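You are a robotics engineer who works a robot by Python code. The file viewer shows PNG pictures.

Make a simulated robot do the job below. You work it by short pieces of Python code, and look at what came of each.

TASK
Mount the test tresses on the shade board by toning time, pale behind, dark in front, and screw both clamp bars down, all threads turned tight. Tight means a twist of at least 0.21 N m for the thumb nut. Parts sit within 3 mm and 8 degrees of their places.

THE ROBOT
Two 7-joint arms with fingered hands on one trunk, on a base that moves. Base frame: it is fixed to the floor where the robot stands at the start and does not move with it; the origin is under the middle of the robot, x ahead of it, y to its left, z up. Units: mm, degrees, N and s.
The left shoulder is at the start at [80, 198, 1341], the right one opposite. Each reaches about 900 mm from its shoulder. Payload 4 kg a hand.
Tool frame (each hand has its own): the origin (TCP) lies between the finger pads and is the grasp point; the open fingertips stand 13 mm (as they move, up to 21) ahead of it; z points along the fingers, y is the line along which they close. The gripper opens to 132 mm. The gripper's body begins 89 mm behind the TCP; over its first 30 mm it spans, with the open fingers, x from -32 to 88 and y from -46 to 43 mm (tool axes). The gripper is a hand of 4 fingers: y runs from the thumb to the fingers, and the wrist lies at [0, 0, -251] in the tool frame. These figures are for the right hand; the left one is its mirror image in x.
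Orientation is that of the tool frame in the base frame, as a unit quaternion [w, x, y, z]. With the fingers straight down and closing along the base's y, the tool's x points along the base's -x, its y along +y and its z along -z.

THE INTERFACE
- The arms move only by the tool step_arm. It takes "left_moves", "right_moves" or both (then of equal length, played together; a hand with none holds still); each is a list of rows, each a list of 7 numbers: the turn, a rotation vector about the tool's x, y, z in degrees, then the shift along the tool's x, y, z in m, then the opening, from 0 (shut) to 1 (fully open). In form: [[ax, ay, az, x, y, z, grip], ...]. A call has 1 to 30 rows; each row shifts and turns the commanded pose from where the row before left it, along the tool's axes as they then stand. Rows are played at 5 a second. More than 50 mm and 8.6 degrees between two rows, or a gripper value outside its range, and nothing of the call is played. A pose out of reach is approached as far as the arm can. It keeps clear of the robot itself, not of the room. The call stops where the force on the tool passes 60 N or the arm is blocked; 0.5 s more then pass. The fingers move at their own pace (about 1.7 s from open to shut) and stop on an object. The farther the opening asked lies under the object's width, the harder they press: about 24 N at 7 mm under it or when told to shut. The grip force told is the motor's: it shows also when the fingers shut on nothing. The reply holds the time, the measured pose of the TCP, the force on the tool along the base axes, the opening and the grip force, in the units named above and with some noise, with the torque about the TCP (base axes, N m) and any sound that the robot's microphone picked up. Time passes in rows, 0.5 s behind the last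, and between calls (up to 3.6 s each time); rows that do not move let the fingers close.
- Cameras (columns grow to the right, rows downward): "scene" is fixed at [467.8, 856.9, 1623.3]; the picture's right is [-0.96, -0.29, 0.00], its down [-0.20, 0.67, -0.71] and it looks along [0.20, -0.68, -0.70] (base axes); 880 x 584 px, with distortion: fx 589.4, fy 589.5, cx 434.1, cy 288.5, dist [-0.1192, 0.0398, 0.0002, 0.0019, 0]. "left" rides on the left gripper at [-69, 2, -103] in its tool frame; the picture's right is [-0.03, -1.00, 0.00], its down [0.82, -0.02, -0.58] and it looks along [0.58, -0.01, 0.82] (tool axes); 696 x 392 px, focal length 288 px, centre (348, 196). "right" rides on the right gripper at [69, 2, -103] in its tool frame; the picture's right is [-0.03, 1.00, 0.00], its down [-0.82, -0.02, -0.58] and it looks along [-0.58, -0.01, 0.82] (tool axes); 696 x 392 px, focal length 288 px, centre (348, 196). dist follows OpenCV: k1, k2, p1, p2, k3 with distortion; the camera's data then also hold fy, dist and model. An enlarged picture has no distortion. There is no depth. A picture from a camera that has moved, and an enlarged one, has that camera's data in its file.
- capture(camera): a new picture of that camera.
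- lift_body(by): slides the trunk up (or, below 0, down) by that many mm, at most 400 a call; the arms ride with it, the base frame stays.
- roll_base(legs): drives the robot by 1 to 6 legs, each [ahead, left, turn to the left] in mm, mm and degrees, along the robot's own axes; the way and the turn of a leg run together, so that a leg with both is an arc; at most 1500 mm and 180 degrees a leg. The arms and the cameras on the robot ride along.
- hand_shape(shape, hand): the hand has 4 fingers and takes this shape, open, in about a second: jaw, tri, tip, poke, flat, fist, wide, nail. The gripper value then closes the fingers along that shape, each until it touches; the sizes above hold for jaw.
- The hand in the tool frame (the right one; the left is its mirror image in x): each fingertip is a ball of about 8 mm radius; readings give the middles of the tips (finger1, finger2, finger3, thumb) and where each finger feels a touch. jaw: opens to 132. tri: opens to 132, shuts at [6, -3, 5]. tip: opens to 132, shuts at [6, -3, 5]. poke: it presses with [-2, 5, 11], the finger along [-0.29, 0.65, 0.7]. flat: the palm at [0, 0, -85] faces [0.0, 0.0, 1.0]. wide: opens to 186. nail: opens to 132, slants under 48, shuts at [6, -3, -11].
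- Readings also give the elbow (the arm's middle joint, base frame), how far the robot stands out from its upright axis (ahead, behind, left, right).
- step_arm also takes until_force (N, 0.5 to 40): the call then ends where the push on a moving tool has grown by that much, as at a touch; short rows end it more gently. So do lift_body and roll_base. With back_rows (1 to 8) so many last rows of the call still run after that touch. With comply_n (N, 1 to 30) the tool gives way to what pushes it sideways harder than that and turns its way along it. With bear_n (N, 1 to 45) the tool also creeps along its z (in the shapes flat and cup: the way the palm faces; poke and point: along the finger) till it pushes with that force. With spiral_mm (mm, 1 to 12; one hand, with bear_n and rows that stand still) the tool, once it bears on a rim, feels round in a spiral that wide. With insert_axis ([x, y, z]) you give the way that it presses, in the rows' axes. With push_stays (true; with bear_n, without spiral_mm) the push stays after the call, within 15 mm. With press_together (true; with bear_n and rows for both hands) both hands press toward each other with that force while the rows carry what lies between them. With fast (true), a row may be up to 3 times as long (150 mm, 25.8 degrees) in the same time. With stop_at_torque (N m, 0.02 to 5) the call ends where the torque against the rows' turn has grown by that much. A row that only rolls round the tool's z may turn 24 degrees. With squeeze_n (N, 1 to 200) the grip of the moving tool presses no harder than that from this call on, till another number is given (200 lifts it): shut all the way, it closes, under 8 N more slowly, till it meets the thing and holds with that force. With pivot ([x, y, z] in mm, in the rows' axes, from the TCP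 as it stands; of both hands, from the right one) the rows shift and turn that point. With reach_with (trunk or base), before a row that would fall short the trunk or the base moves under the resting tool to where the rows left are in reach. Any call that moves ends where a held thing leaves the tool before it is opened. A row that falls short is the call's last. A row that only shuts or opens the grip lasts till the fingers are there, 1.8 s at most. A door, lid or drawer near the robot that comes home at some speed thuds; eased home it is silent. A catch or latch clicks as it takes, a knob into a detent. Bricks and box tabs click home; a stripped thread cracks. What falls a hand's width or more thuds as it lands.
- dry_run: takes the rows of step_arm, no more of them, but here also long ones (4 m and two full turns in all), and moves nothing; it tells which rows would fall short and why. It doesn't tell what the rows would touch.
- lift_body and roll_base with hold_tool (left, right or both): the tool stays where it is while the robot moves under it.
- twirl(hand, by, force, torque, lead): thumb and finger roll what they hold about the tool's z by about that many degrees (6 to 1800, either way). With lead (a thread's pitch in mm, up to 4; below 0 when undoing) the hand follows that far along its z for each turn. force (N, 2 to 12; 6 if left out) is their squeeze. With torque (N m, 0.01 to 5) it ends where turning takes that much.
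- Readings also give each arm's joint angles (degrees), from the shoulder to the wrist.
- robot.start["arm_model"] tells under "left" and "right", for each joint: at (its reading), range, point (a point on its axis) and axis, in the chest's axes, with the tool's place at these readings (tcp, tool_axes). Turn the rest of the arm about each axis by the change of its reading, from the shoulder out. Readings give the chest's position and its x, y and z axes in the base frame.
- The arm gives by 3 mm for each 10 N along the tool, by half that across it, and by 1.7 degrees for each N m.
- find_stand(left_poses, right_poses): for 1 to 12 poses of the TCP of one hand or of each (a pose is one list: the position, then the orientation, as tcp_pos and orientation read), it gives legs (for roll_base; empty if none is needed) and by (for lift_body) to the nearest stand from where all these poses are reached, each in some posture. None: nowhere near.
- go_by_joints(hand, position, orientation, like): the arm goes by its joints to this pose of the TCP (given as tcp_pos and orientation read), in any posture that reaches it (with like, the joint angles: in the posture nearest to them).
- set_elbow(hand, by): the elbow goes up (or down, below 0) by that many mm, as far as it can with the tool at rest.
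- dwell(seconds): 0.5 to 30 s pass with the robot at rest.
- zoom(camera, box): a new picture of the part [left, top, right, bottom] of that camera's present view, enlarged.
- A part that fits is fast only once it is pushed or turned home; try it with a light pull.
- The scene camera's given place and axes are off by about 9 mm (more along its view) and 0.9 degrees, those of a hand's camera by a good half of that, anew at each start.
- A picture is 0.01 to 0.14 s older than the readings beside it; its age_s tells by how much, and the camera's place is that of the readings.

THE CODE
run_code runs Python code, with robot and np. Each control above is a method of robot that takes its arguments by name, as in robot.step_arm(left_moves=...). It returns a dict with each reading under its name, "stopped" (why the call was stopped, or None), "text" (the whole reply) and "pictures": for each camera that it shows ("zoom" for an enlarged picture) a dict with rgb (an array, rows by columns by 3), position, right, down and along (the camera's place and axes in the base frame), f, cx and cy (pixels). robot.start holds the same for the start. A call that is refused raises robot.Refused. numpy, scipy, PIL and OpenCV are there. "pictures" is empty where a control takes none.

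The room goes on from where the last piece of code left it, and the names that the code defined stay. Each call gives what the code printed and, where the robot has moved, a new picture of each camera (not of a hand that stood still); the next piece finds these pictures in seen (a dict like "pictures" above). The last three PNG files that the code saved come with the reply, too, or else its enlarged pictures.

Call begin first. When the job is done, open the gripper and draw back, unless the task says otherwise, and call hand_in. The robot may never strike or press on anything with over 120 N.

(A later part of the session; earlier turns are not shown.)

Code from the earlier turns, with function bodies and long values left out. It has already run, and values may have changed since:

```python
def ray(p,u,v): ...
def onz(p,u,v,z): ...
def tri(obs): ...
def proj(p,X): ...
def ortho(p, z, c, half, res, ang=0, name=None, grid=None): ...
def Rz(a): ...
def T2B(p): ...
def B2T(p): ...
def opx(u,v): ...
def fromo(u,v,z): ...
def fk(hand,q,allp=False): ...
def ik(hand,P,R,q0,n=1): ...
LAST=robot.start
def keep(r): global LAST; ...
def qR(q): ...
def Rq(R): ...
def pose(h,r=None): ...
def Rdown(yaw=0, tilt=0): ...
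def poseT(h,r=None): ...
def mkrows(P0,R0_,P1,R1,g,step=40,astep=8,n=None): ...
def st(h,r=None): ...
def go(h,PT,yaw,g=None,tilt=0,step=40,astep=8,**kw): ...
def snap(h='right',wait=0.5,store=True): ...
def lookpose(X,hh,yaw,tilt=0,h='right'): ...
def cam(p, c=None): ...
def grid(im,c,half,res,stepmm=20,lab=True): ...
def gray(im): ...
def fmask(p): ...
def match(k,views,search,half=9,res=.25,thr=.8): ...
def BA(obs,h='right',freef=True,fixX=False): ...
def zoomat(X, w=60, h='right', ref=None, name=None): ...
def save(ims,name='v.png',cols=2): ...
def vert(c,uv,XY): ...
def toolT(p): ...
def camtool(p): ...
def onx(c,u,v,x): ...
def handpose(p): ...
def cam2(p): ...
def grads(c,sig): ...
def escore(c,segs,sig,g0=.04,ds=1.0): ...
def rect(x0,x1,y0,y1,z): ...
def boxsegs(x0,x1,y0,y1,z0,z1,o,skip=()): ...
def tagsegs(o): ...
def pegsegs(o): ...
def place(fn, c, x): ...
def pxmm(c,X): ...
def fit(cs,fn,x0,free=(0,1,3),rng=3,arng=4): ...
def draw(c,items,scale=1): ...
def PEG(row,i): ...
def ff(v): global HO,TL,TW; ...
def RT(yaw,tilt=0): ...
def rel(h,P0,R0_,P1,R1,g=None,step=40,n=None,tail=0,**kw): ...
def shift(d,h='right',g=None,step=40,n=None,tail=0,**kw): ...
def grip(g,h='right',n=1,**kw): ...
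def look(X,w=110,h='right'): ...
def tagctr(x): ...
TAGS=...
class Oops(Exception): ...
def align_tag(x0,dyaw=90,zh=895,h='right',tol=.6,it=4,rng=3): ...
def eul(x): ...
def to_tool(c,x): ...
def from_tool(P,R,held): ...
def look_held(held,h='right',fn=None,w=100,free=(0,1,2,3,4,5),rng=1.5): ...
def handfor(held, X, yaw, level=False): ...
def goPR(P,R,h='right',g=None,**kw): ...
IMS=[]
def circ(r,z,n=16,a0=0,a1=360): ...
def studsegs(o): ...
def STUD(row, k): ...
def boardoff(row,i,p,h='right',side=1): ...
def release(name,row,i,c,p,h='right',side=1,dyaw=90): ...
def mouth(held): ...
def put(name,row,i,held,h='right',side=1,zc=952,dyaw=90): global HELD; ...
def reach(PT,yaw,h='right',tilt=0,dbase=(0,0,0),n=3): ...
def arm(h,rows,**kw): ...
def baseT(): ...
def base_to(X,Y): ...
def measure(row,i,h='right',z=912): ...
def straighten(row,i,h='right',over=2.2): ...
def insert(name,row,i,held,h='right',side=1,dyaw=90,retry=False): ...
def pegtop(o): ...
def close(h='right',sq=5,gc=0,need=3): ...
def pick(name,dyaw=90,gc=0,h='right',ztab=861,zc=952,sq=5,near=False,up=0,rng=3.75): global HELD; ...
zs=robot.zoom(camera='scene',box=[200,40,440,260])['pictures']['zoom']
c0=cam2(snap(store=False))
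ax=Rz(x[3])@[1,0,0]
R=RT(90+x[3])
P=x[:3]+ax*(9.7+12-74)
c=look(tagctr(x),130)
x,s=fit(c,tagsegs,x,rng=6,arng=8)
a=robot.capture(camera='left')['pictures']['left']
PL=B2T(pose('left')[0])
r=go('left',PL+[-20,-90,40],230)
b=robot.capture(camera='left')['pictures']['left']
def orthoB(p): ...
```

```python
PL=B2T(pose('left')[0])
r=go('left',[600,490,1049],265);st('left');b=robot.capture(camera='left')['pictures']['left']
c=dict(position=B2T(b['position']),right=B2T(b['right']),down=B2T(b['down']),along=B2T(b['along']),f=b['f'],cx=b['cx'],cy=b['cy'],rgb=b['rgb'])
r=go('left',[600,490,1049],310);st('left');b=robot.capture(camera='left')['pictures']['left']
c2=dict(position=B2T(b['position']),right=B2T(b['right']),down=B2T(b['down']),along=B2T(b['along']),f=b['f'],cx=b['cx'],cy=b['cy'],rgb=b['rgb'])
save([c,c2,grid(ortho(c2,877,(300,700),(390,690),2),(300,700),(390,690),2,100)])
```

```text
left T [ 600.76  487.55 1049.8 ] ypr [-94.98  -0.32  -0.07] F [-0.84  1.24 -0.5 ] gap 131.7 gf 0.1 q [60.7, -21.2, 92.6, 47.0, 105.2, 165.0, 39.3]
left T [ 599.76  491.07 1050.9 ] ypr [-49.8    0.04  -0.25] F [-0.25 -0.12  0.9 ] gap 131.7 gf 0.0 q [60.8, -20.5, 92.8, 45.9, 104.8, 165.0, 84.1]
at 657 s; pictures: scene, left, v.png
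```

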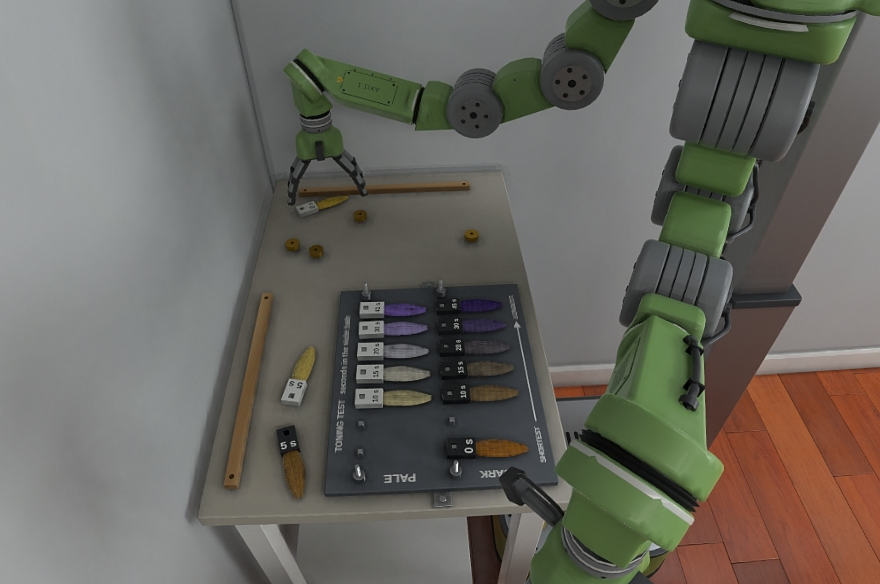

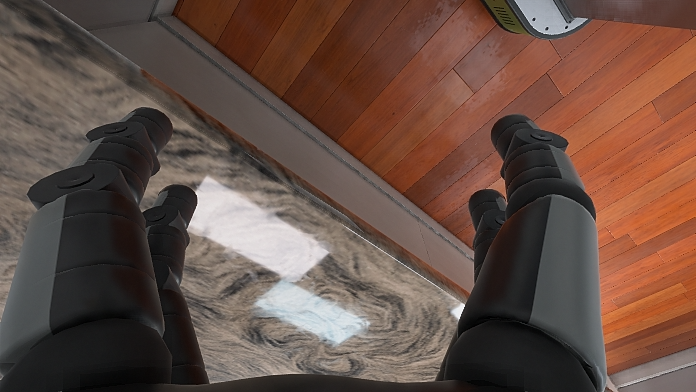

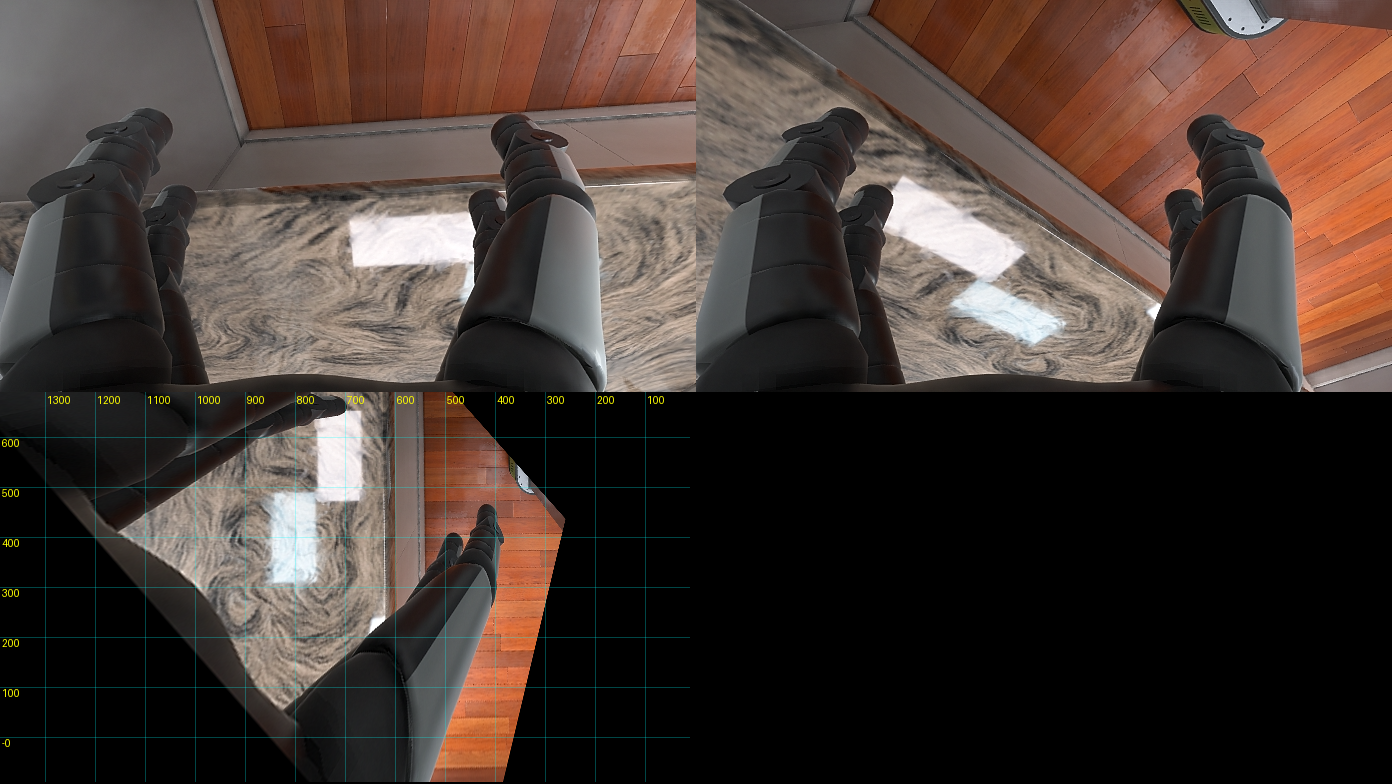

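```python
r=go('left',[735,375,1052],215);st('left')
shift([0,0,20]);grip(.37,n=2)
held=pick('P0',zc=935);st('right')
shift([0,0,55],step=10)
r=goPR([820,-170,962],RT(50),n=14);st('right')
base_to(255,-55)
r=keep(robot.roll_base(legs=[[0,0,45]]));print(r['stopped']);keep(robot.dwell(seconds=1.5));print(baseT());st('right');st('left')
print([reach(P,y)[0] for P,y in [([807,225,886],90),([923,108,874],171),([920,196,874],17),([675,179,886],90)]])
save(IMS[-1:])
```

```text
left T [ 735.    373.46 1051.4 ] ypr [-145.2     0.27    0.31] F [-0.6  0.1 -1.1] gap 131.7 gf 0.0 q [34.7, -20.1, 95.7, 41.5, 109.1, 160.0, 19.3]
  tag [ 964.39 -359.64  873.     26.59] 0.72 err [ -0.3   -1.09 -20.13] [-0.04  0.37  0.42]
  tag [ 964.93 -359.63  873.     26.62] 0.73 err [ 0.09 -0.85 -0.34] [ 0.14 -0.28 -0.09]
  tag [ 965.15 -359.78  873.     26.58] 0.74 err [-0.33 -0.13  0.06] [ 0.17  0.21 -0.13]
  touch z 874.4 None
  touch z 874.3 [[15.4, 31.8, 14.9], None, None, None]
  gap 32.9 3.7 [[18.4, 22.0, 4.3], [-17.9, 24.6, 4.3], [-19.1, -25.9, 4.5], [18.4, -21.0, 4.1]]
  held [ -2.43 -12.49   1.67] dyaw 4.6 tilt [ 0.93 -2.72] 0.64 gap 31.6 4.8
right T [ 955.31 -367.09  898.3 ] ypr [116.75  -0.17  -0.15] F [0.16 0.16 0.3 ] gap 31.6 gf 4.8 q [11.8, 33.4, 23.3, 38.6, 140.9, 116.7, -77.5]
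right T [ 819.99 -168.22  965.  ] ypr [49.86  0.14  0.08] F [-0.21  0.92 -0.9 ] gap 31.5 gf 5.3 q [-11.2, -5.7, 53.0, 67.1, 116.2, 152.5, -12.7]
base [255.34 -52.18   0.  ] None
stopped in leg 1: the held thing left the tool; the commanded pose is now the measured one
[252.88 -51.64  14.9 ]
right T [765.11 -38.77 963.3 ] ypr [64.8   0.26  0.02] F [-0.33 -0.94 -0.6 ] gap 30.7 gf 5.0 q [-11.1, -5.7, 53.0, 67.0, 116.3, 152.5, -12.9]
left T [ 543.63  465.51 1050.7 ] ypr [-130.3     0.25    0.05] F [-0.67 -0.72 -0.7 ] gap 131.7 gf 0.1 q [34.8, -20.2, 90.8, 45.7, 111.2, 157.7, 21.5]
[13.2, 29.0, 64.5, 0.0]
at 688 s; pictures: scene, right, left, v.png
```

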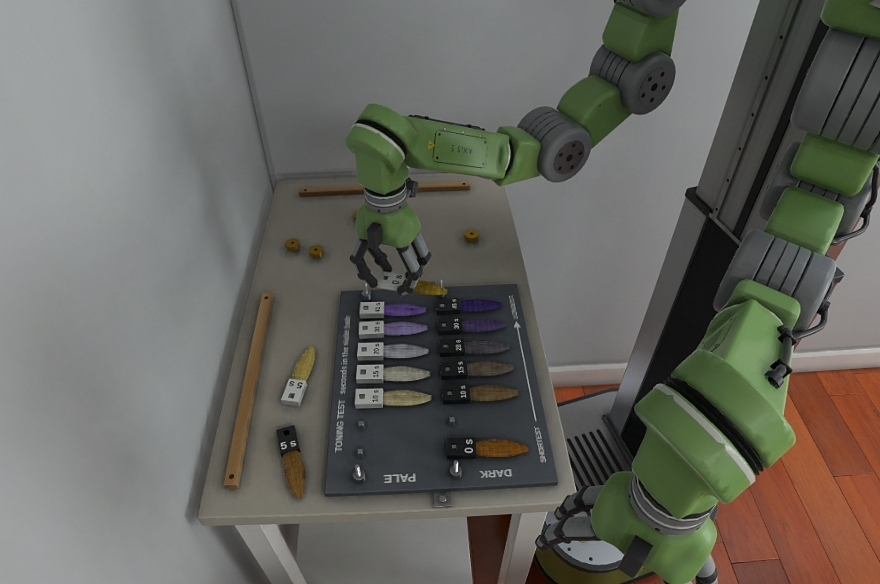

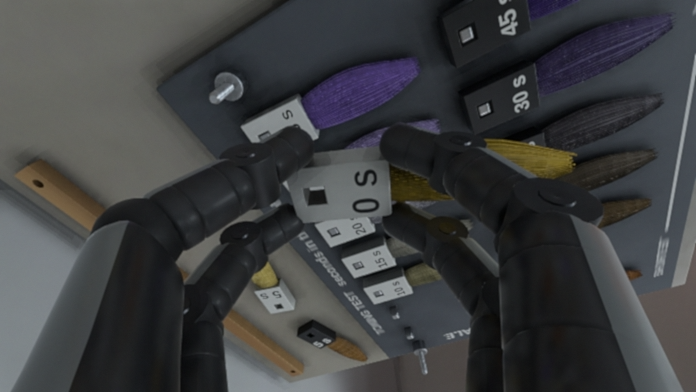

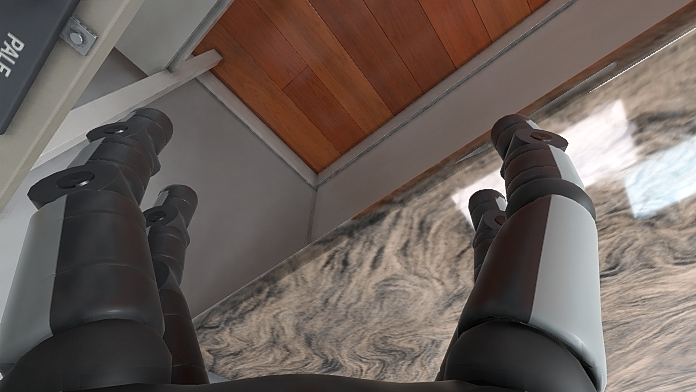

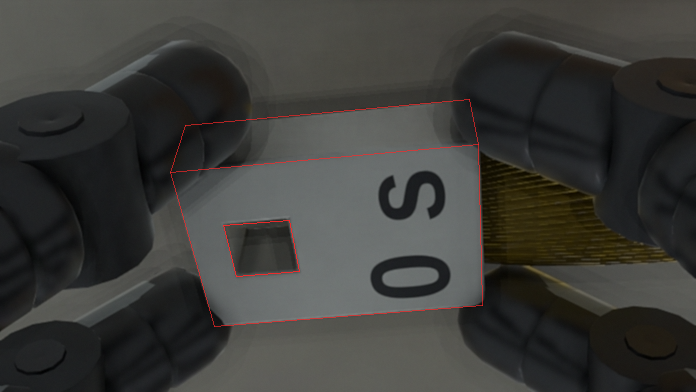

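```python
x,s,c,p=look_held(held);h1=to_tool(c,x);print(x,s,h1[0],held[0],LAST['right_fingertips'],LAST.get('right_touch'))
save([draw(c,[(tagsegs,x)])]);held=h1
```

```text
[778.5  -41.14 963.29 -19.16   1.68  -1.85] 0.6108590003741958 [ -2.5  -12.43   1.71] [ -2.43 -12.49   1.67] [[18.2, 20.9, 4.0], [-17.8, 24.8, 4.1], [-19.1, -25.9, 4.5], [19.7, -19.3, 3.6]] [[13.8, 17.2, 5.0], [-13.4, 19.8, 4.0], [-18.2, -21.8, 5.1], None]
at 688 s; pictures: scene, v.png
```

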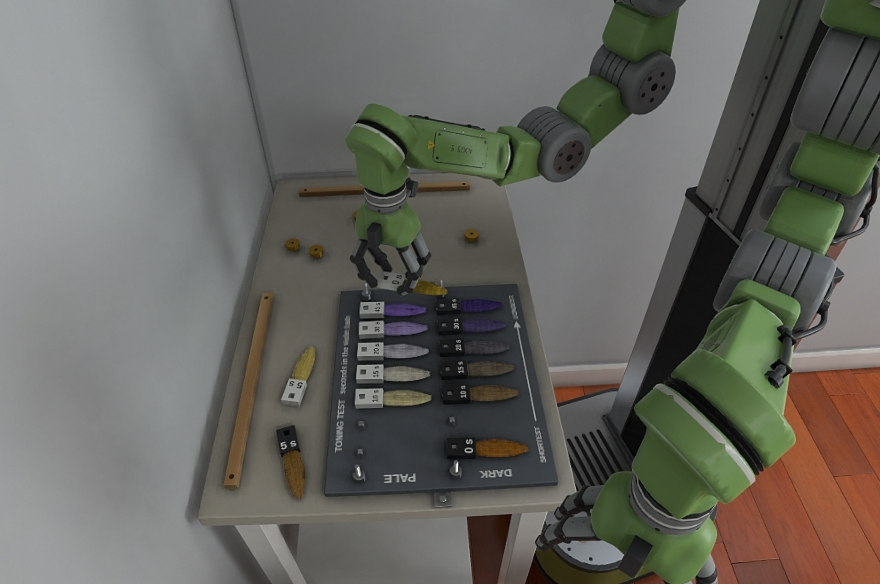

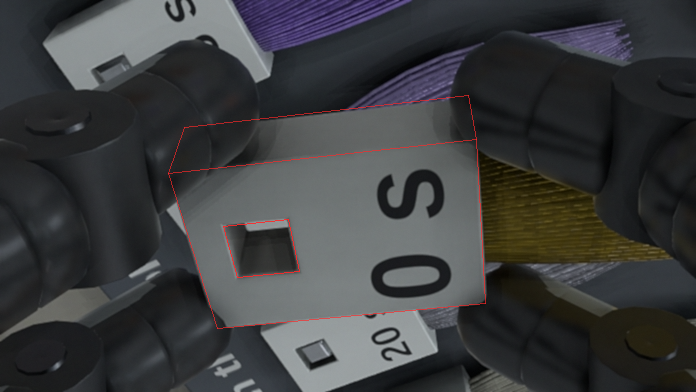

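```python
r=keep(robot.roll_base(legs=[[0,0,30]],hold_tool='right'));print(r['stopped']);keep(robot.dwell(seconds=1.5));print(baseT());st('right');st('left')
print([reach(P,y)[0] for P,y in [([807,225,886],90),([923,108,874],171),([920,196,874],17),([675,179,886],90)]])
x,s,c,p=look_held(held);h1=to_tool(c,x);print(x,s,h1[0])
if s>.5 and baseT()[2]>35:
    put('P0','P',0,h1);save(IMS[-2:])
```

```text
stopped in leg 1: the held thing left the tool; the commanded pose is now the measured one
[251.56 -51.18  20.4 ]
right T [763.96 -39.33 964.5 ] ypr [64.8   0.56  0.14] F [ 0.01  0.63 -0.3 ] gap 30.7 gf 4.8 q [-4.6, -11.1, 56.3, 69.8, 115.0, 154.3, -15.2]
left T [ 491.43  490.47 1050.4 ] ypr [-124.89    0.36    0.  ] F [-0.63  0.01 -0.2 ] gap 131.7 gf 0.1 q [34.8, -20.2, 90.8, 45.7, 111.2, 157.7, 21.5]
[0.0, 14.2, 49.5, 0.0]
[777.18 -42.29 963.2  -18.97   1.85  -1.09] 0.6122469670537278 [ -2.57 -12.45   1.82]
at 695 s; pictures: scene, left, 1027_zoom.png
```

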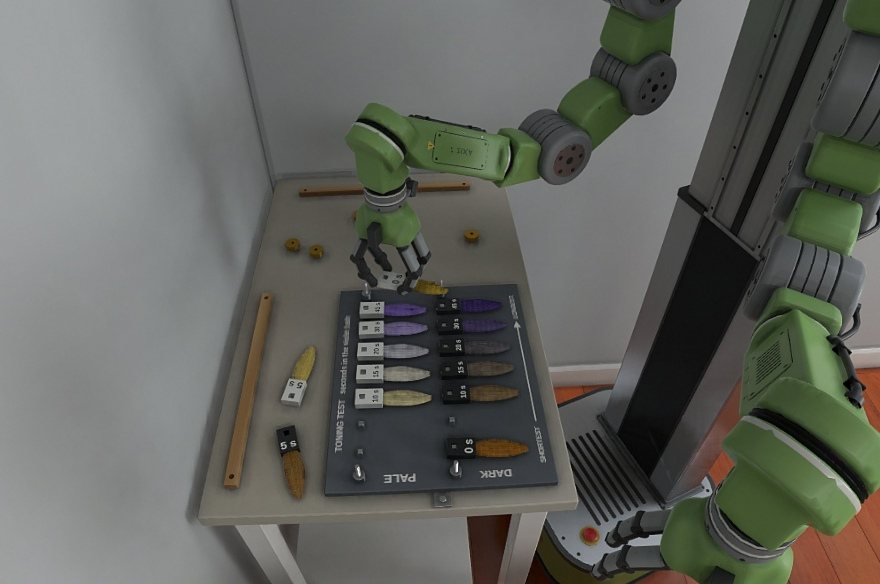

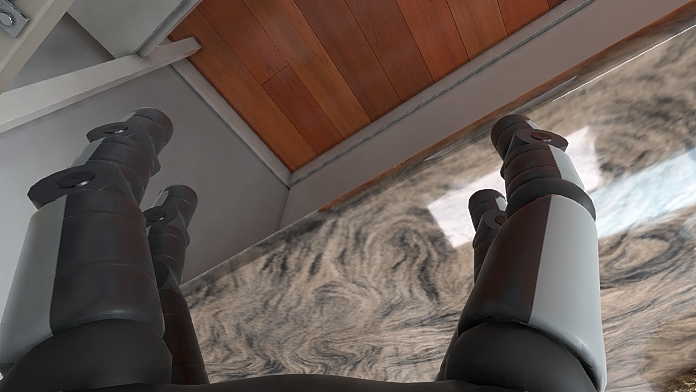

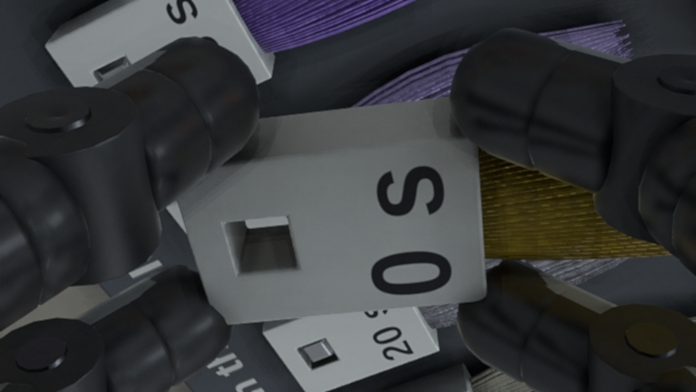

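```python
r=grip(0,n=3,squeeze_n=7);print(r['right_gripper_force'],r['right_finger_gap'],r.get('right_touch'))
x,s,c,p=look_held(h1);h1=to_tool(c,x);print(x,s,h1[0])
r=keep(robot.roll_base(legs=[[0,0,10]],hold_tool='right'));print(r['stopped']);keep(robot.dwell(seconds=1));print(baseT())
x,s,c,p=look_held(h1);h1=to_tool(c,x);print(x,s,h1[0])
if s>.5:
    put('P0','P',0,h1);save(IMS[-2:])
```

```text
7.0 29.2 [[14.2, 17.2, 5.0], [-12.7, 16.9, 2.2], [-18.3, -20.4, 5.1], None]
[776.69 -41.69 963.39 -17.2    2.47  -0.66] 0.5910428860105562 [ -2.9  -11.75   1.62]
None
[256.28 -55.57  30.6 ]
[776.59 -40.69 964.05 -16.56   3.32  -1.  ] 0.5839418695994523 [ -2.91 -11.8    1.56]
  hover [817.89 226.63 935.68   0.75   1.81  -0.63] 0.62 [ -3.48 -11.58   1.89] peg [-0.65  0.17] 0.65
  low: err [-0.12  1.07] off [-0.21  0.66] 0.77 z 900.4 [ -3.28 -11.61   1.7 ]
  low: err [ 0.57 -0.42] off [0.06 0.65] 0.77 z 900.8 [ -3.28 -11.61   1.7 ]
  down [816.95 226.57 885.52   0.85   3.06  -0.78] 0.7 tcp z 887.1 [-0.34 -1.58  1.3 ] hole-peg [ 0.02 -0.16]
  placed P0 [815.91 226.02 885.    -3.35] 0.83 [-0.72  0.62]
at 732 s; pictures: scene, right, left, v.png
```

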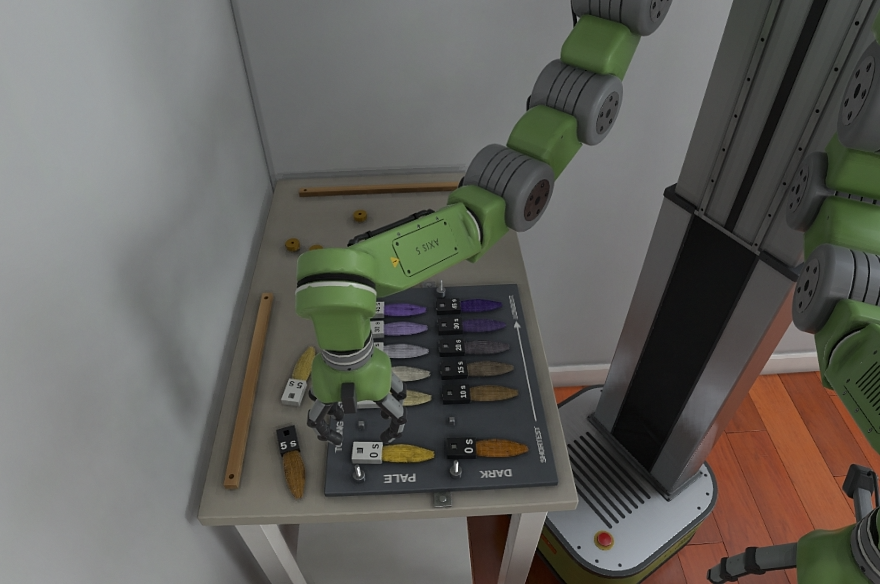

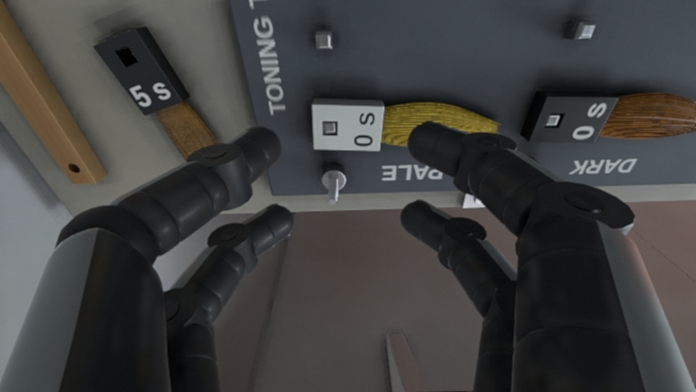

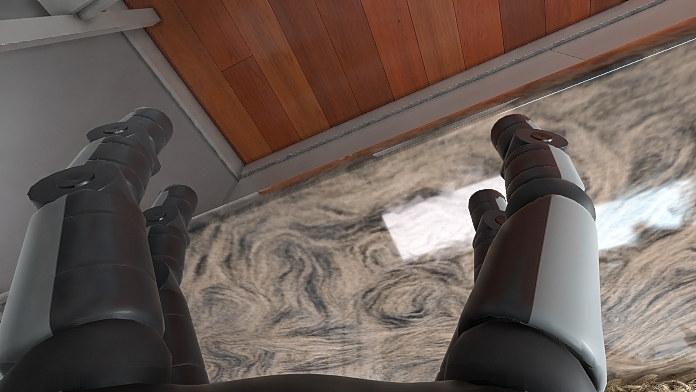

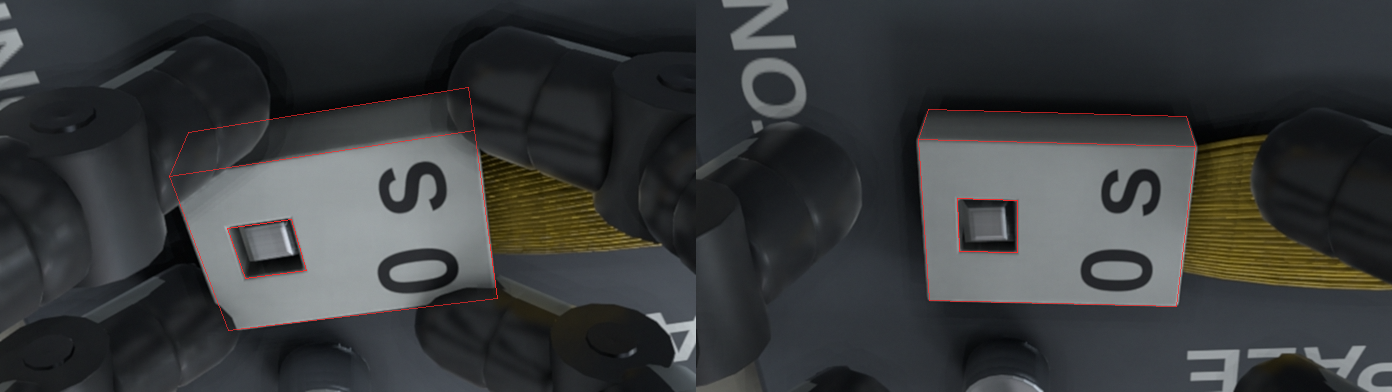

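```python
straighten('P',0,over=2.2);shift([0,0,40],step=15)
straighten('D',0,over=2.0);shift([0,0,45],step=15)
r=go('right',[800,20,960],70,step=35)
r=keep(robot.roll_base(legs=[[0,0,20]]));print(r['stopped']);keep(robot.dwell(seconds=1.5));print(baseT());st('right');st('left')
print([reach(P,y) for P,y in [([807,179,886],90),([923,108,874],171),([920,196,874],17),([675,179,886],90)]])
```

```text
P 0 [816.27 226.05 885.    -3.36] 0.84 [-0.36  0.65]
   P 0 [816.13 225.97 885.     2.13] 0.8 [-0.49  0.57]
   D 0 [684.29 225.76 885.    -1.52] 0.57 [-0.34  0.36]
   D 0 [683.42 225.32 885.     3.27] 0.6 [-1.21 -0.08]
None
[253.89 -52.09  50.2 ]
right T [745.29 201.72 962.  ] ypr [90.02 -0.01 -0.41] F [-0.38 -0.18 -0.4 ] gap 47.1 gf 0.0 q [1.9, -4.3, 52.1, 66.2, 116.8, 151.5, -15.0]
left T [ 189.51  535.67 1049.8 ] ypr [-94.98   0.22   0.13] F [ 0.18 -0.7  -0.5 ] gap 131.7 gf 0.1 q [34.8, -20.2, 91.5, 45.2, 110.8, 158.1, 21.1]
[(0.0, array([ 10.,   6.,  36.,  61., 134., 128.,  -6.])), (0.0, array([ 24.,  20.,  31.,  42., 142., 114., -93.])), (0.0, array([ 16.,  38.,  12.,  39., 145., 108.,  72.])), (0.0, array([ -4., -14.,  41.,  80., 128., 137.,   2.]))]
at 758 s; pictures: scene, right, left, 1079_zoom.png, 1085_zoom.png, 1094_zoom.png
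```

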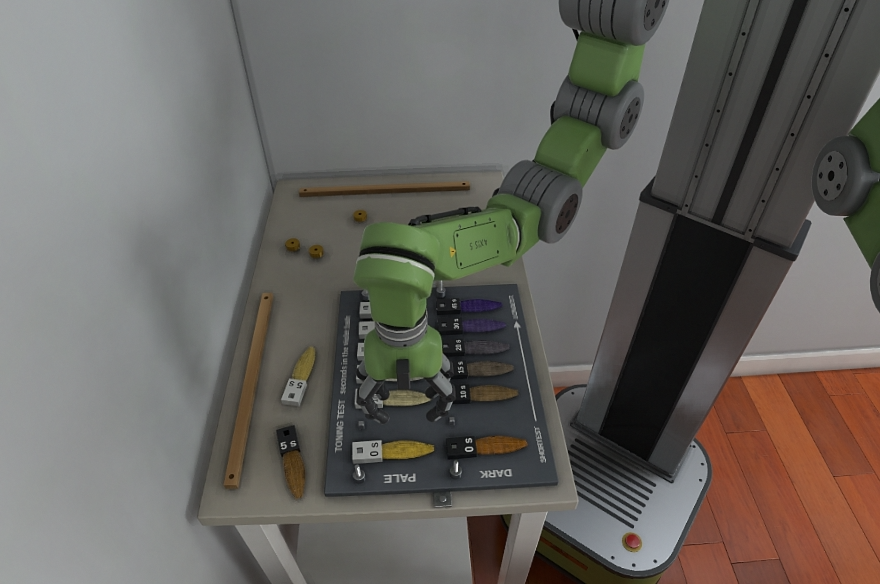

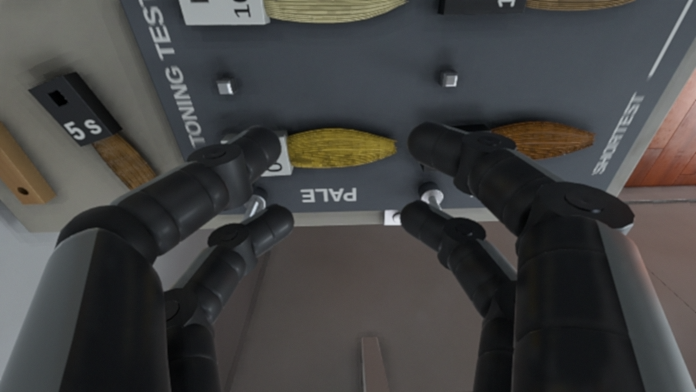

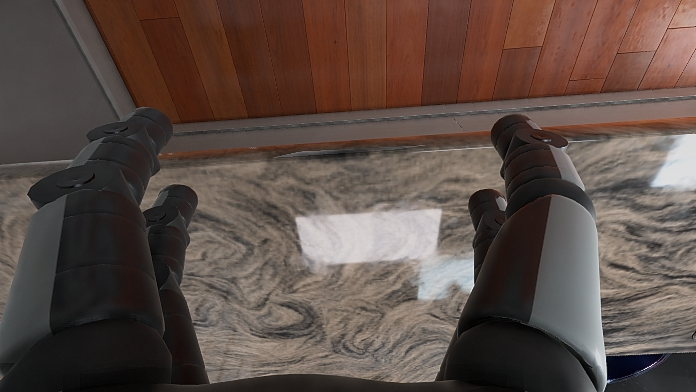

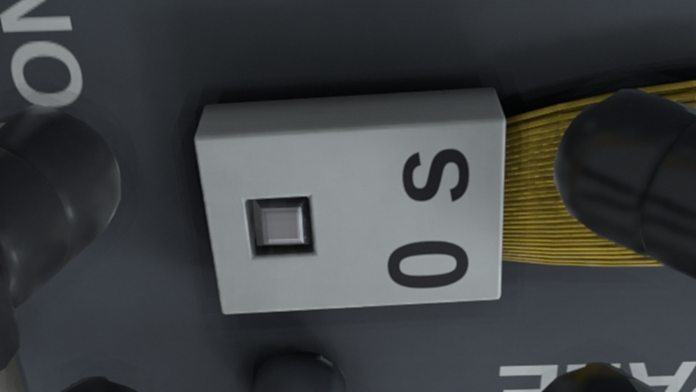

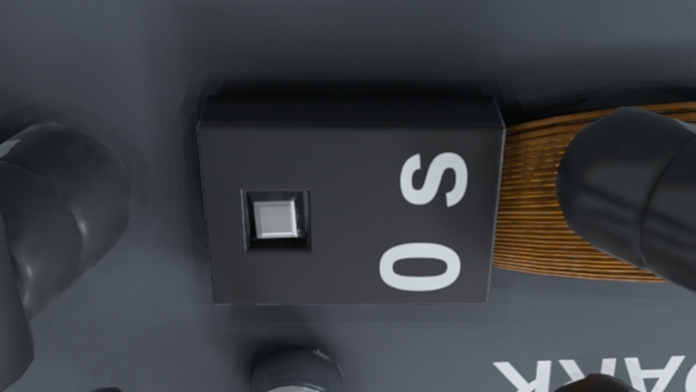

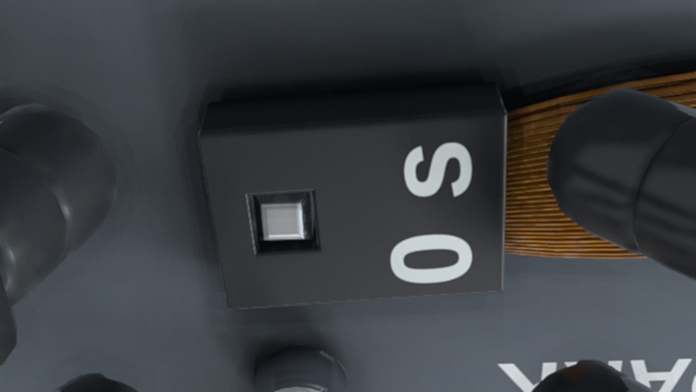

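```python
def straighten(row,i,h='right',tol=1.0):
    x,s,c=measure(row,i,h)
    if s<.45: raise Oops('fit')
    if abs(x[3])<tol+.4: return x
    P=tagctr(x);P[2]=897;R=RT(90+x[3]/2);rel(h,c['P'],c['R'],P,R,step=6)
    shift([0,0,-8],h,step=1.5,until_force=2.5);tot=0
    for k in range(7):
        c=look(tagctr(x),100,h);x,s=fit(c,tagsegs,x,rng=1.5,arng=4);print('    yaw',round(x[3],2),round(s,2),'hand',(c['P']-tagctr(x))[:2])
        if abs(x[3])<tol or s<.45: break
        d=float(np.clip(np.radians(x[3])*30,-1.2,1.2));tot+=d
        if abs(tot)>5: break
        shift([0,d,0],h)
    shift([0,0,22],h,step=6)
    x,s,c=measure(row,i,h);IMS.append(draw(c,[(tagsegs,x)]));return x
straighten('D',0);shift([0,0,40],step=15)
straighten('P',0);shift([0,0,45],step=15)
held=pick('D5',sq=6);save(IMS[-3:])
```

```text
D 0 [683.82 225.93 885.     2.18] 0.6 [-0.81  0.53]
    yaw 2.54 0.61 hand [-0.04  0.41]
    yaw 2.07 0.58 hand [0.04 0.92]
    yaw 0.57 0.61 hand [0.16 1.87]
   D 0 [683.19 225.44 885.     0.15] 0.6 [-1.43  0.04]
   P 0 [815.85 225.27 885.     2.1 ] 0.83 [-0.77 -0.13]
    yaw 2.05 0.84 hand [-0.19  0.53]
    yaw 1.6 0.84 hand [0.2  1.59]
    yaw 1.7 0.85 hand [0.21 1.6 ]
    yaw 0.31 0.85 hand [-0.23  2.68]
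   P 0 [816.96 225.61 885.     0.22] 0.83 [0.33 0.21]
  tag [927.08 185.16 873.   -73.51] 0.71 err [  1.82  -0.69 -21.05] [-0.29  0.15 -0.87]
  tag [926.6  185.84 873.   -73.52] 0.68 err [0.69 0.79 1.71] [-0.08 -0.38  0.25]
  tag [926.78 185.46 873.   -73.86] 0.67 err [ 0.62 -0.   -1.58] [-0.01  0.17 -0.46]
  touch z 874.5 None
  touch z 874.4 None
  gap 30.9 4.1 [[18.0, 22.9, 4.7], [-18.2, 22.7, 4.4], [-18.3, -25.6, 4.5], [18.8, -20.3, 3.4]]
  held [ -0.   -12.2    2.45] dyaw 0.3 tilt [0.75 0.92] 0.6 gap 30.9 4.4
at 795 s; pictures: scene, right, v.png
```

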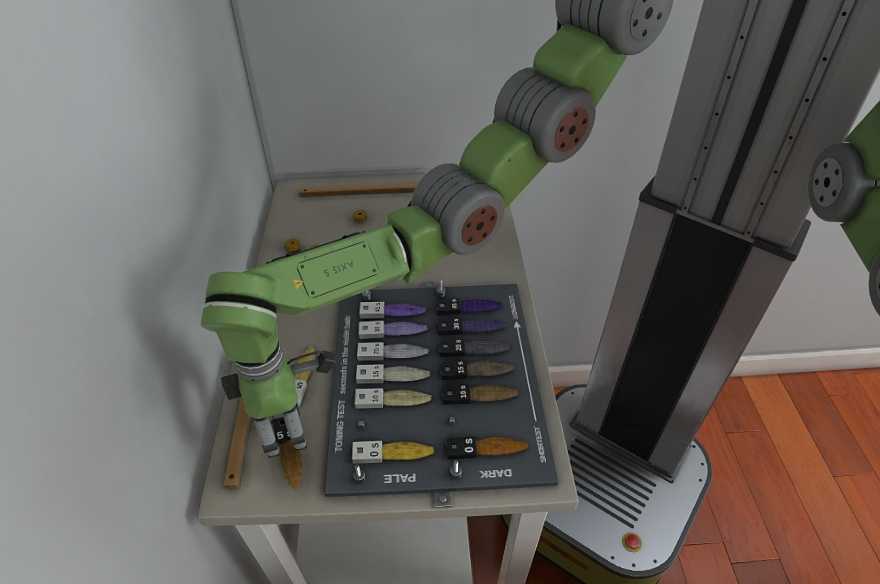

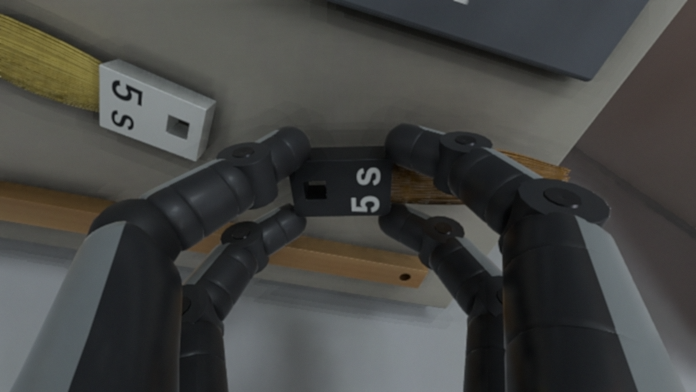

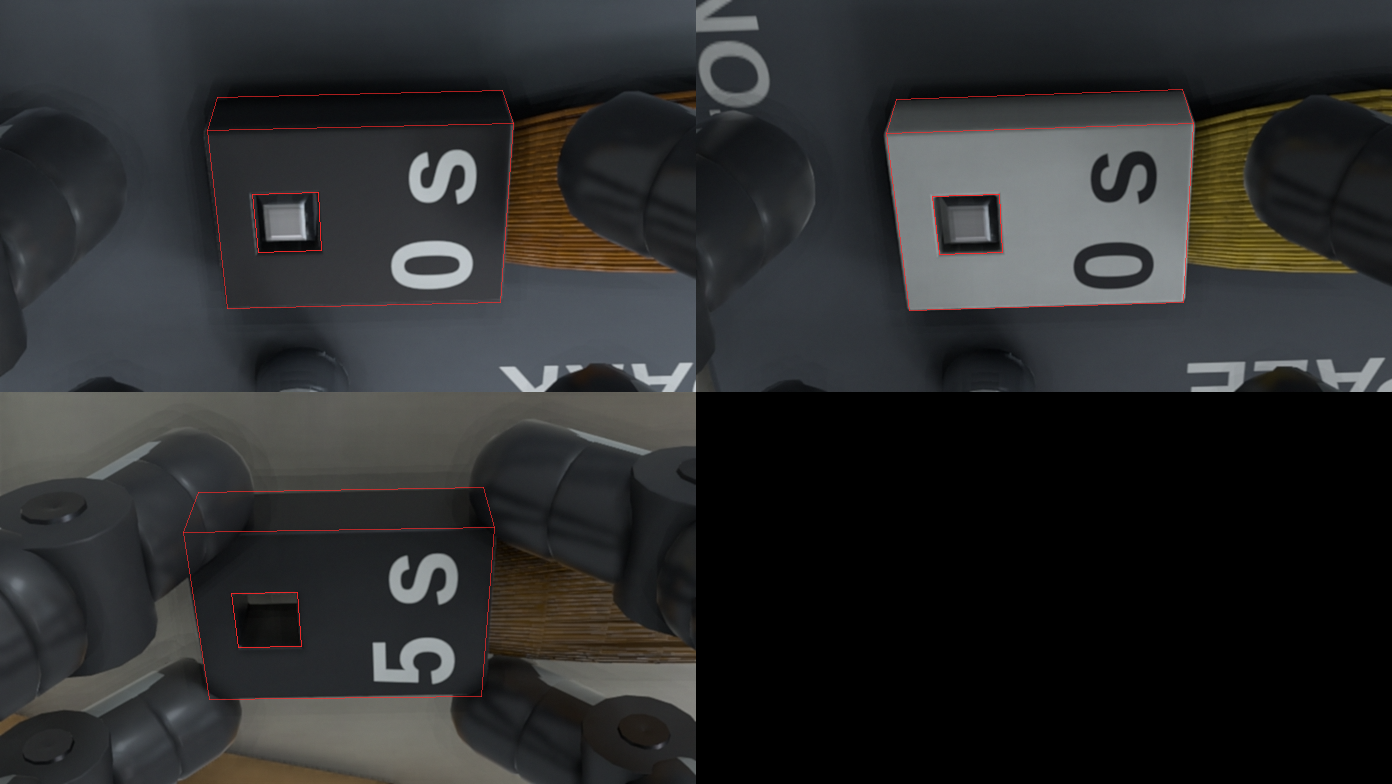

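```python
put('D5','D',1,held);save(IMS[-2:])
```

```text
hover [686.1  180.19 939.38   0.75   2.09  -0.58] 0.63 [  0.41 -12.43   1.53] peg [0.8  0.43] 0.64
  low: err [-0.85 -1.44] off [0.12 0.41] 0.72 z 898.0 [  0.29 -12.37   1.78]
  low: err [0.24 0.61] off [-0.57  1.01] 0.72 z 898.6 [  0.29 -12.37   1.78]
  low: err [0.28 0.63] off [-0.53  1.04] 0.72 z 898.7 [  0.29 -12.37   1.78]
  down [684.02 181.05 883.64   0.44   0.34  -0.42] 0.6 tcp z 886.0 [-0.48 -0.47  2.  ] hole-peg [0.43 1.21]
  placed D5 [684.07 179.72 885.    -1.19] 0.66 [-0.65  0.32]
at 816 s; pictures: scene, right, v.png
```

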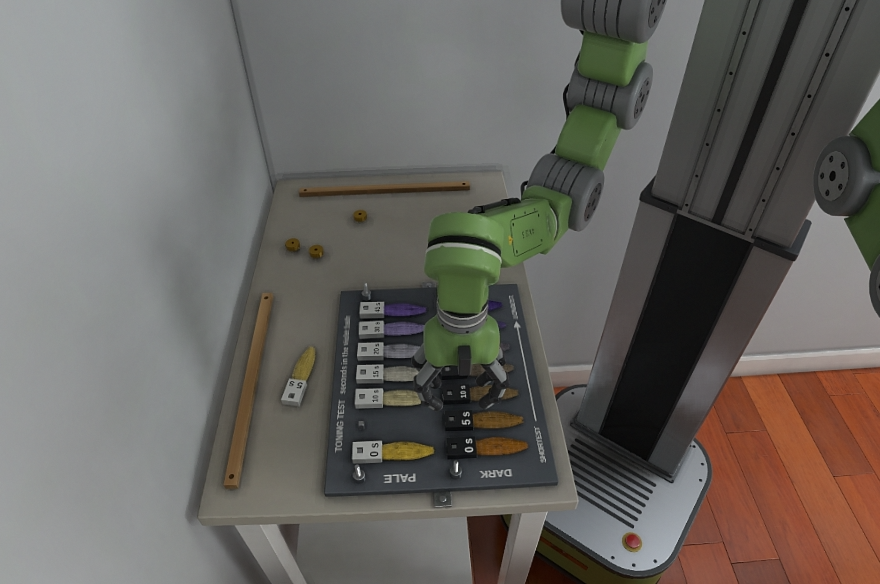

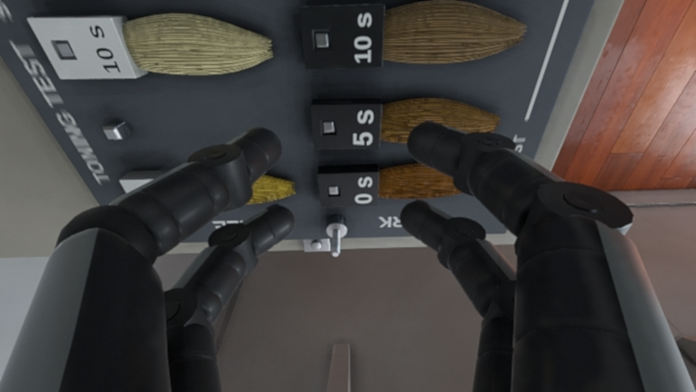

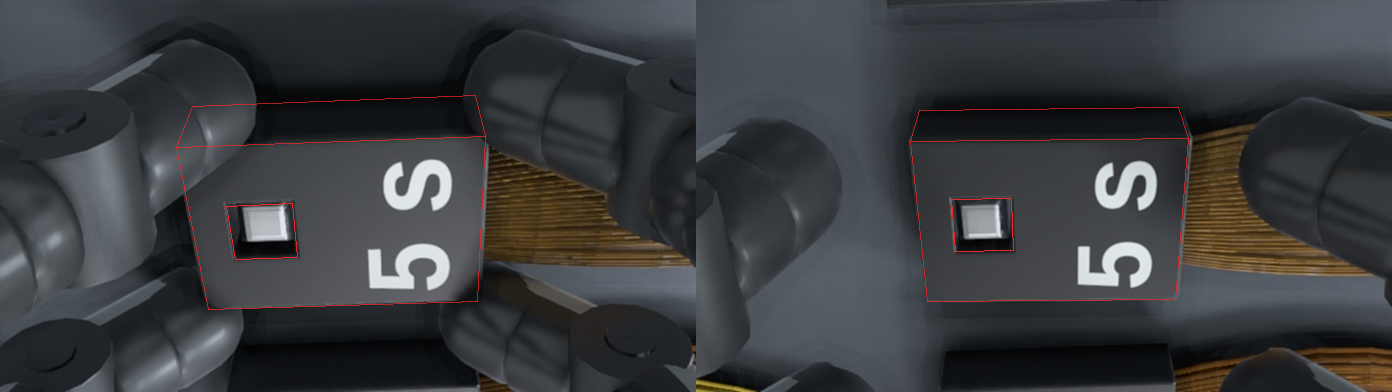

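```python
r=go('right',[860,120,955],160,step=35)
held=pick('P5',sq=6);shift([0,0,50],step=10);goPR([860,140,952],RT(125),n=8)
put('P5','P',1,held);save(IMS[-3:])
```

```text
tag [926.89 119.65 873.    79.09] 0.76 err [  2.53   1.8  -20.27] [ 0.01  0.1  -2.02]
  tag [927.62 120.02 873.    79.08] 0.73 err [-0.62  0.16 -0.23] [ 0.15  0.05 -0.03]
  tag [927.34 119.25 873.    78.92] 0.72 err [ 0.35  0.36 -0.6 ] [ 0.18 -0.05 -0.14]
  touch z 874.8 None
  touch z 874.8 None
  gap 30.1 6.1 [[18.0, 21.1, 4.0], [-18.2, 20.2, 4.1], [-17.8, -26.8, 5.5], [18.5, -18.5, 3.9]]
  held [ -1.43 -12.64   1.92] dyaw 3.1 tilt [ 0.63 -1.26] 0.61 gap 28.9 5.7
  hover [818.22 180.47 938.43   0.81   2.8   -0.02] 0.64 [ -1.05 -12.52   1.26] peg [-0.73  0.77] 0.66
  low: err [0.96 0.42] off [-0.2   0.18] 0.62 z 899.9 [ -1.12 -12.54   1.46]
  low: err [-0.46  0.71] off [-0.13  0.9 ] 0.61 z 900.1 [ -1.12 -12.54   1.46]
  low: err [-0.12 -0.63] off [0.63 1.41] 0.61 z 900.2 [ -1.12 -12.54   1.46]
  down [817.33 181.23 894.67   0.67   0.78  -1.27] 0.69 tcp z 895.7 [-0.61 -0.53 -0.1 ] hole-peg [0.32 0.21]
  low: err [-0.42 -0.5 ] off [-0.47  0.42] 0.62 z 896.8 [ -1.19 -12.26   1.32]
  down [817.21 180.09 885.     0.15   0.32  -0.66] 0.71 tcp z 886.1 [-1.76 -1.72  1.  ] hole-peg [ 0.6  -0.13]
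  placed P5 [815.81 180.14 885.    -2.43] 0.82 [-0.91  0.74]
at 855 s; pictures: scene, right, v.png
```

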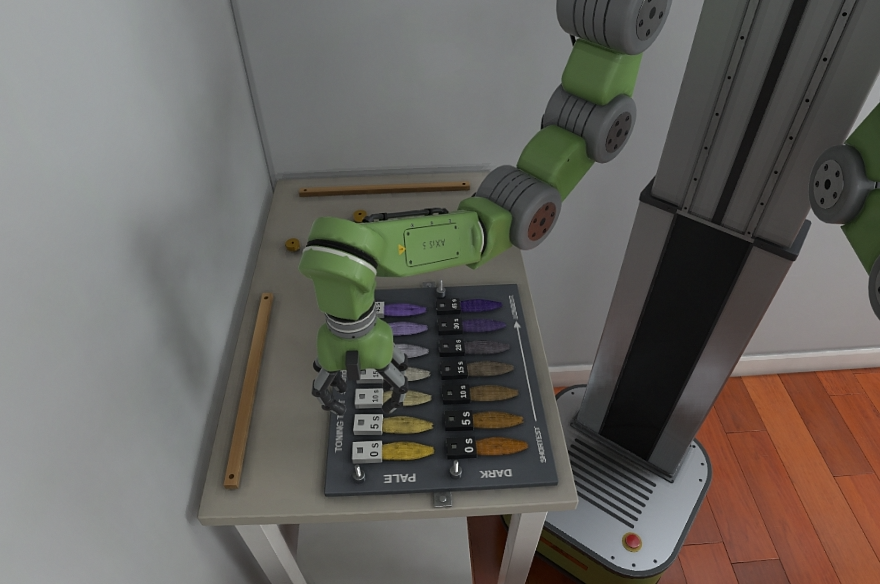

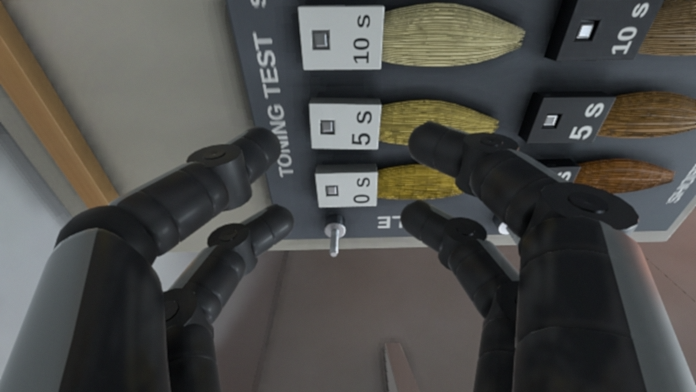

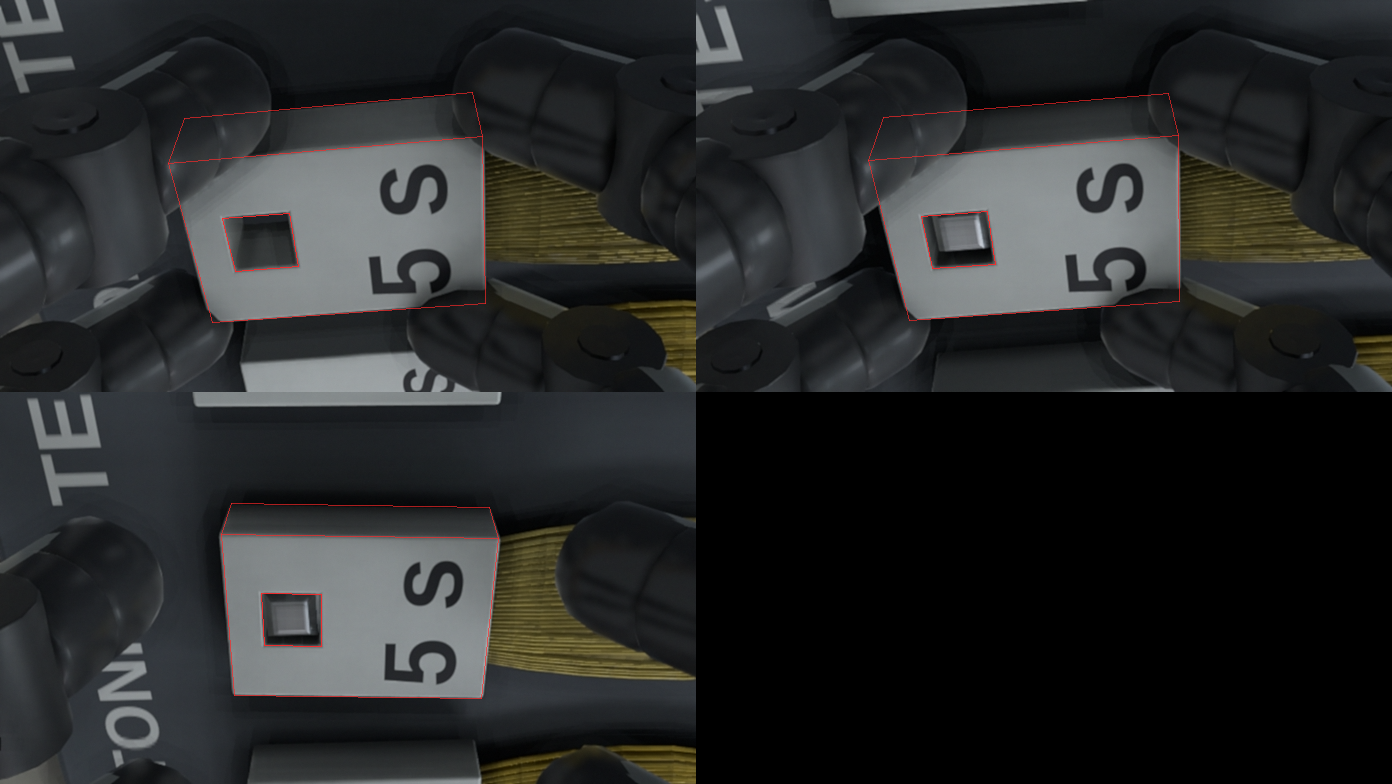

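```python
straighten('P',1);shift([0,0,45],step=15)
r=go('right',[930,200,945],30,g=1.0,step=35);st('right')
p=snap(store=False);EA=cam2(zoomat([997,250,870],70,ref=p))
r=go('right',[935,-80,935],0,step=35)
p=snap(store=False);EB=cam2(zoomat([999,-92,870],70,ref=p))
save([EA,EB]+[grid(ortho(c,873,cc,(30,45),.15),cc,(30,45),.15,10) for c,cc in((EA,(997,250)),(EB,(999,-92)))])
```

```text
P 1 [816.63 180.3  885.    -2.44] 0.8 [-0.09  0.9 ]
    yaw -2.57 0.84 hand [ 0.65 -0.23]
    yaw -2.04 0.84 hand [ 0.96 -1.1 ]
    yaw -0.28 0.84 hand [ 0.8  -1.55]
   P 1 [816.04 179.87 885.    -0.26] 0.82 [-0.68  0.47]
right T [930.06 199.85 946.1 ] ypr [29.83 -0.21  0.25] F [ 0.05 -0.76 -0.7 ] gap 132.0 gf 0.1 q [16.2, 39.5, 12.7, 51.8, 132.9, 130.4, 46.9]
at 871 s; pictures: scene, right, v.png
```

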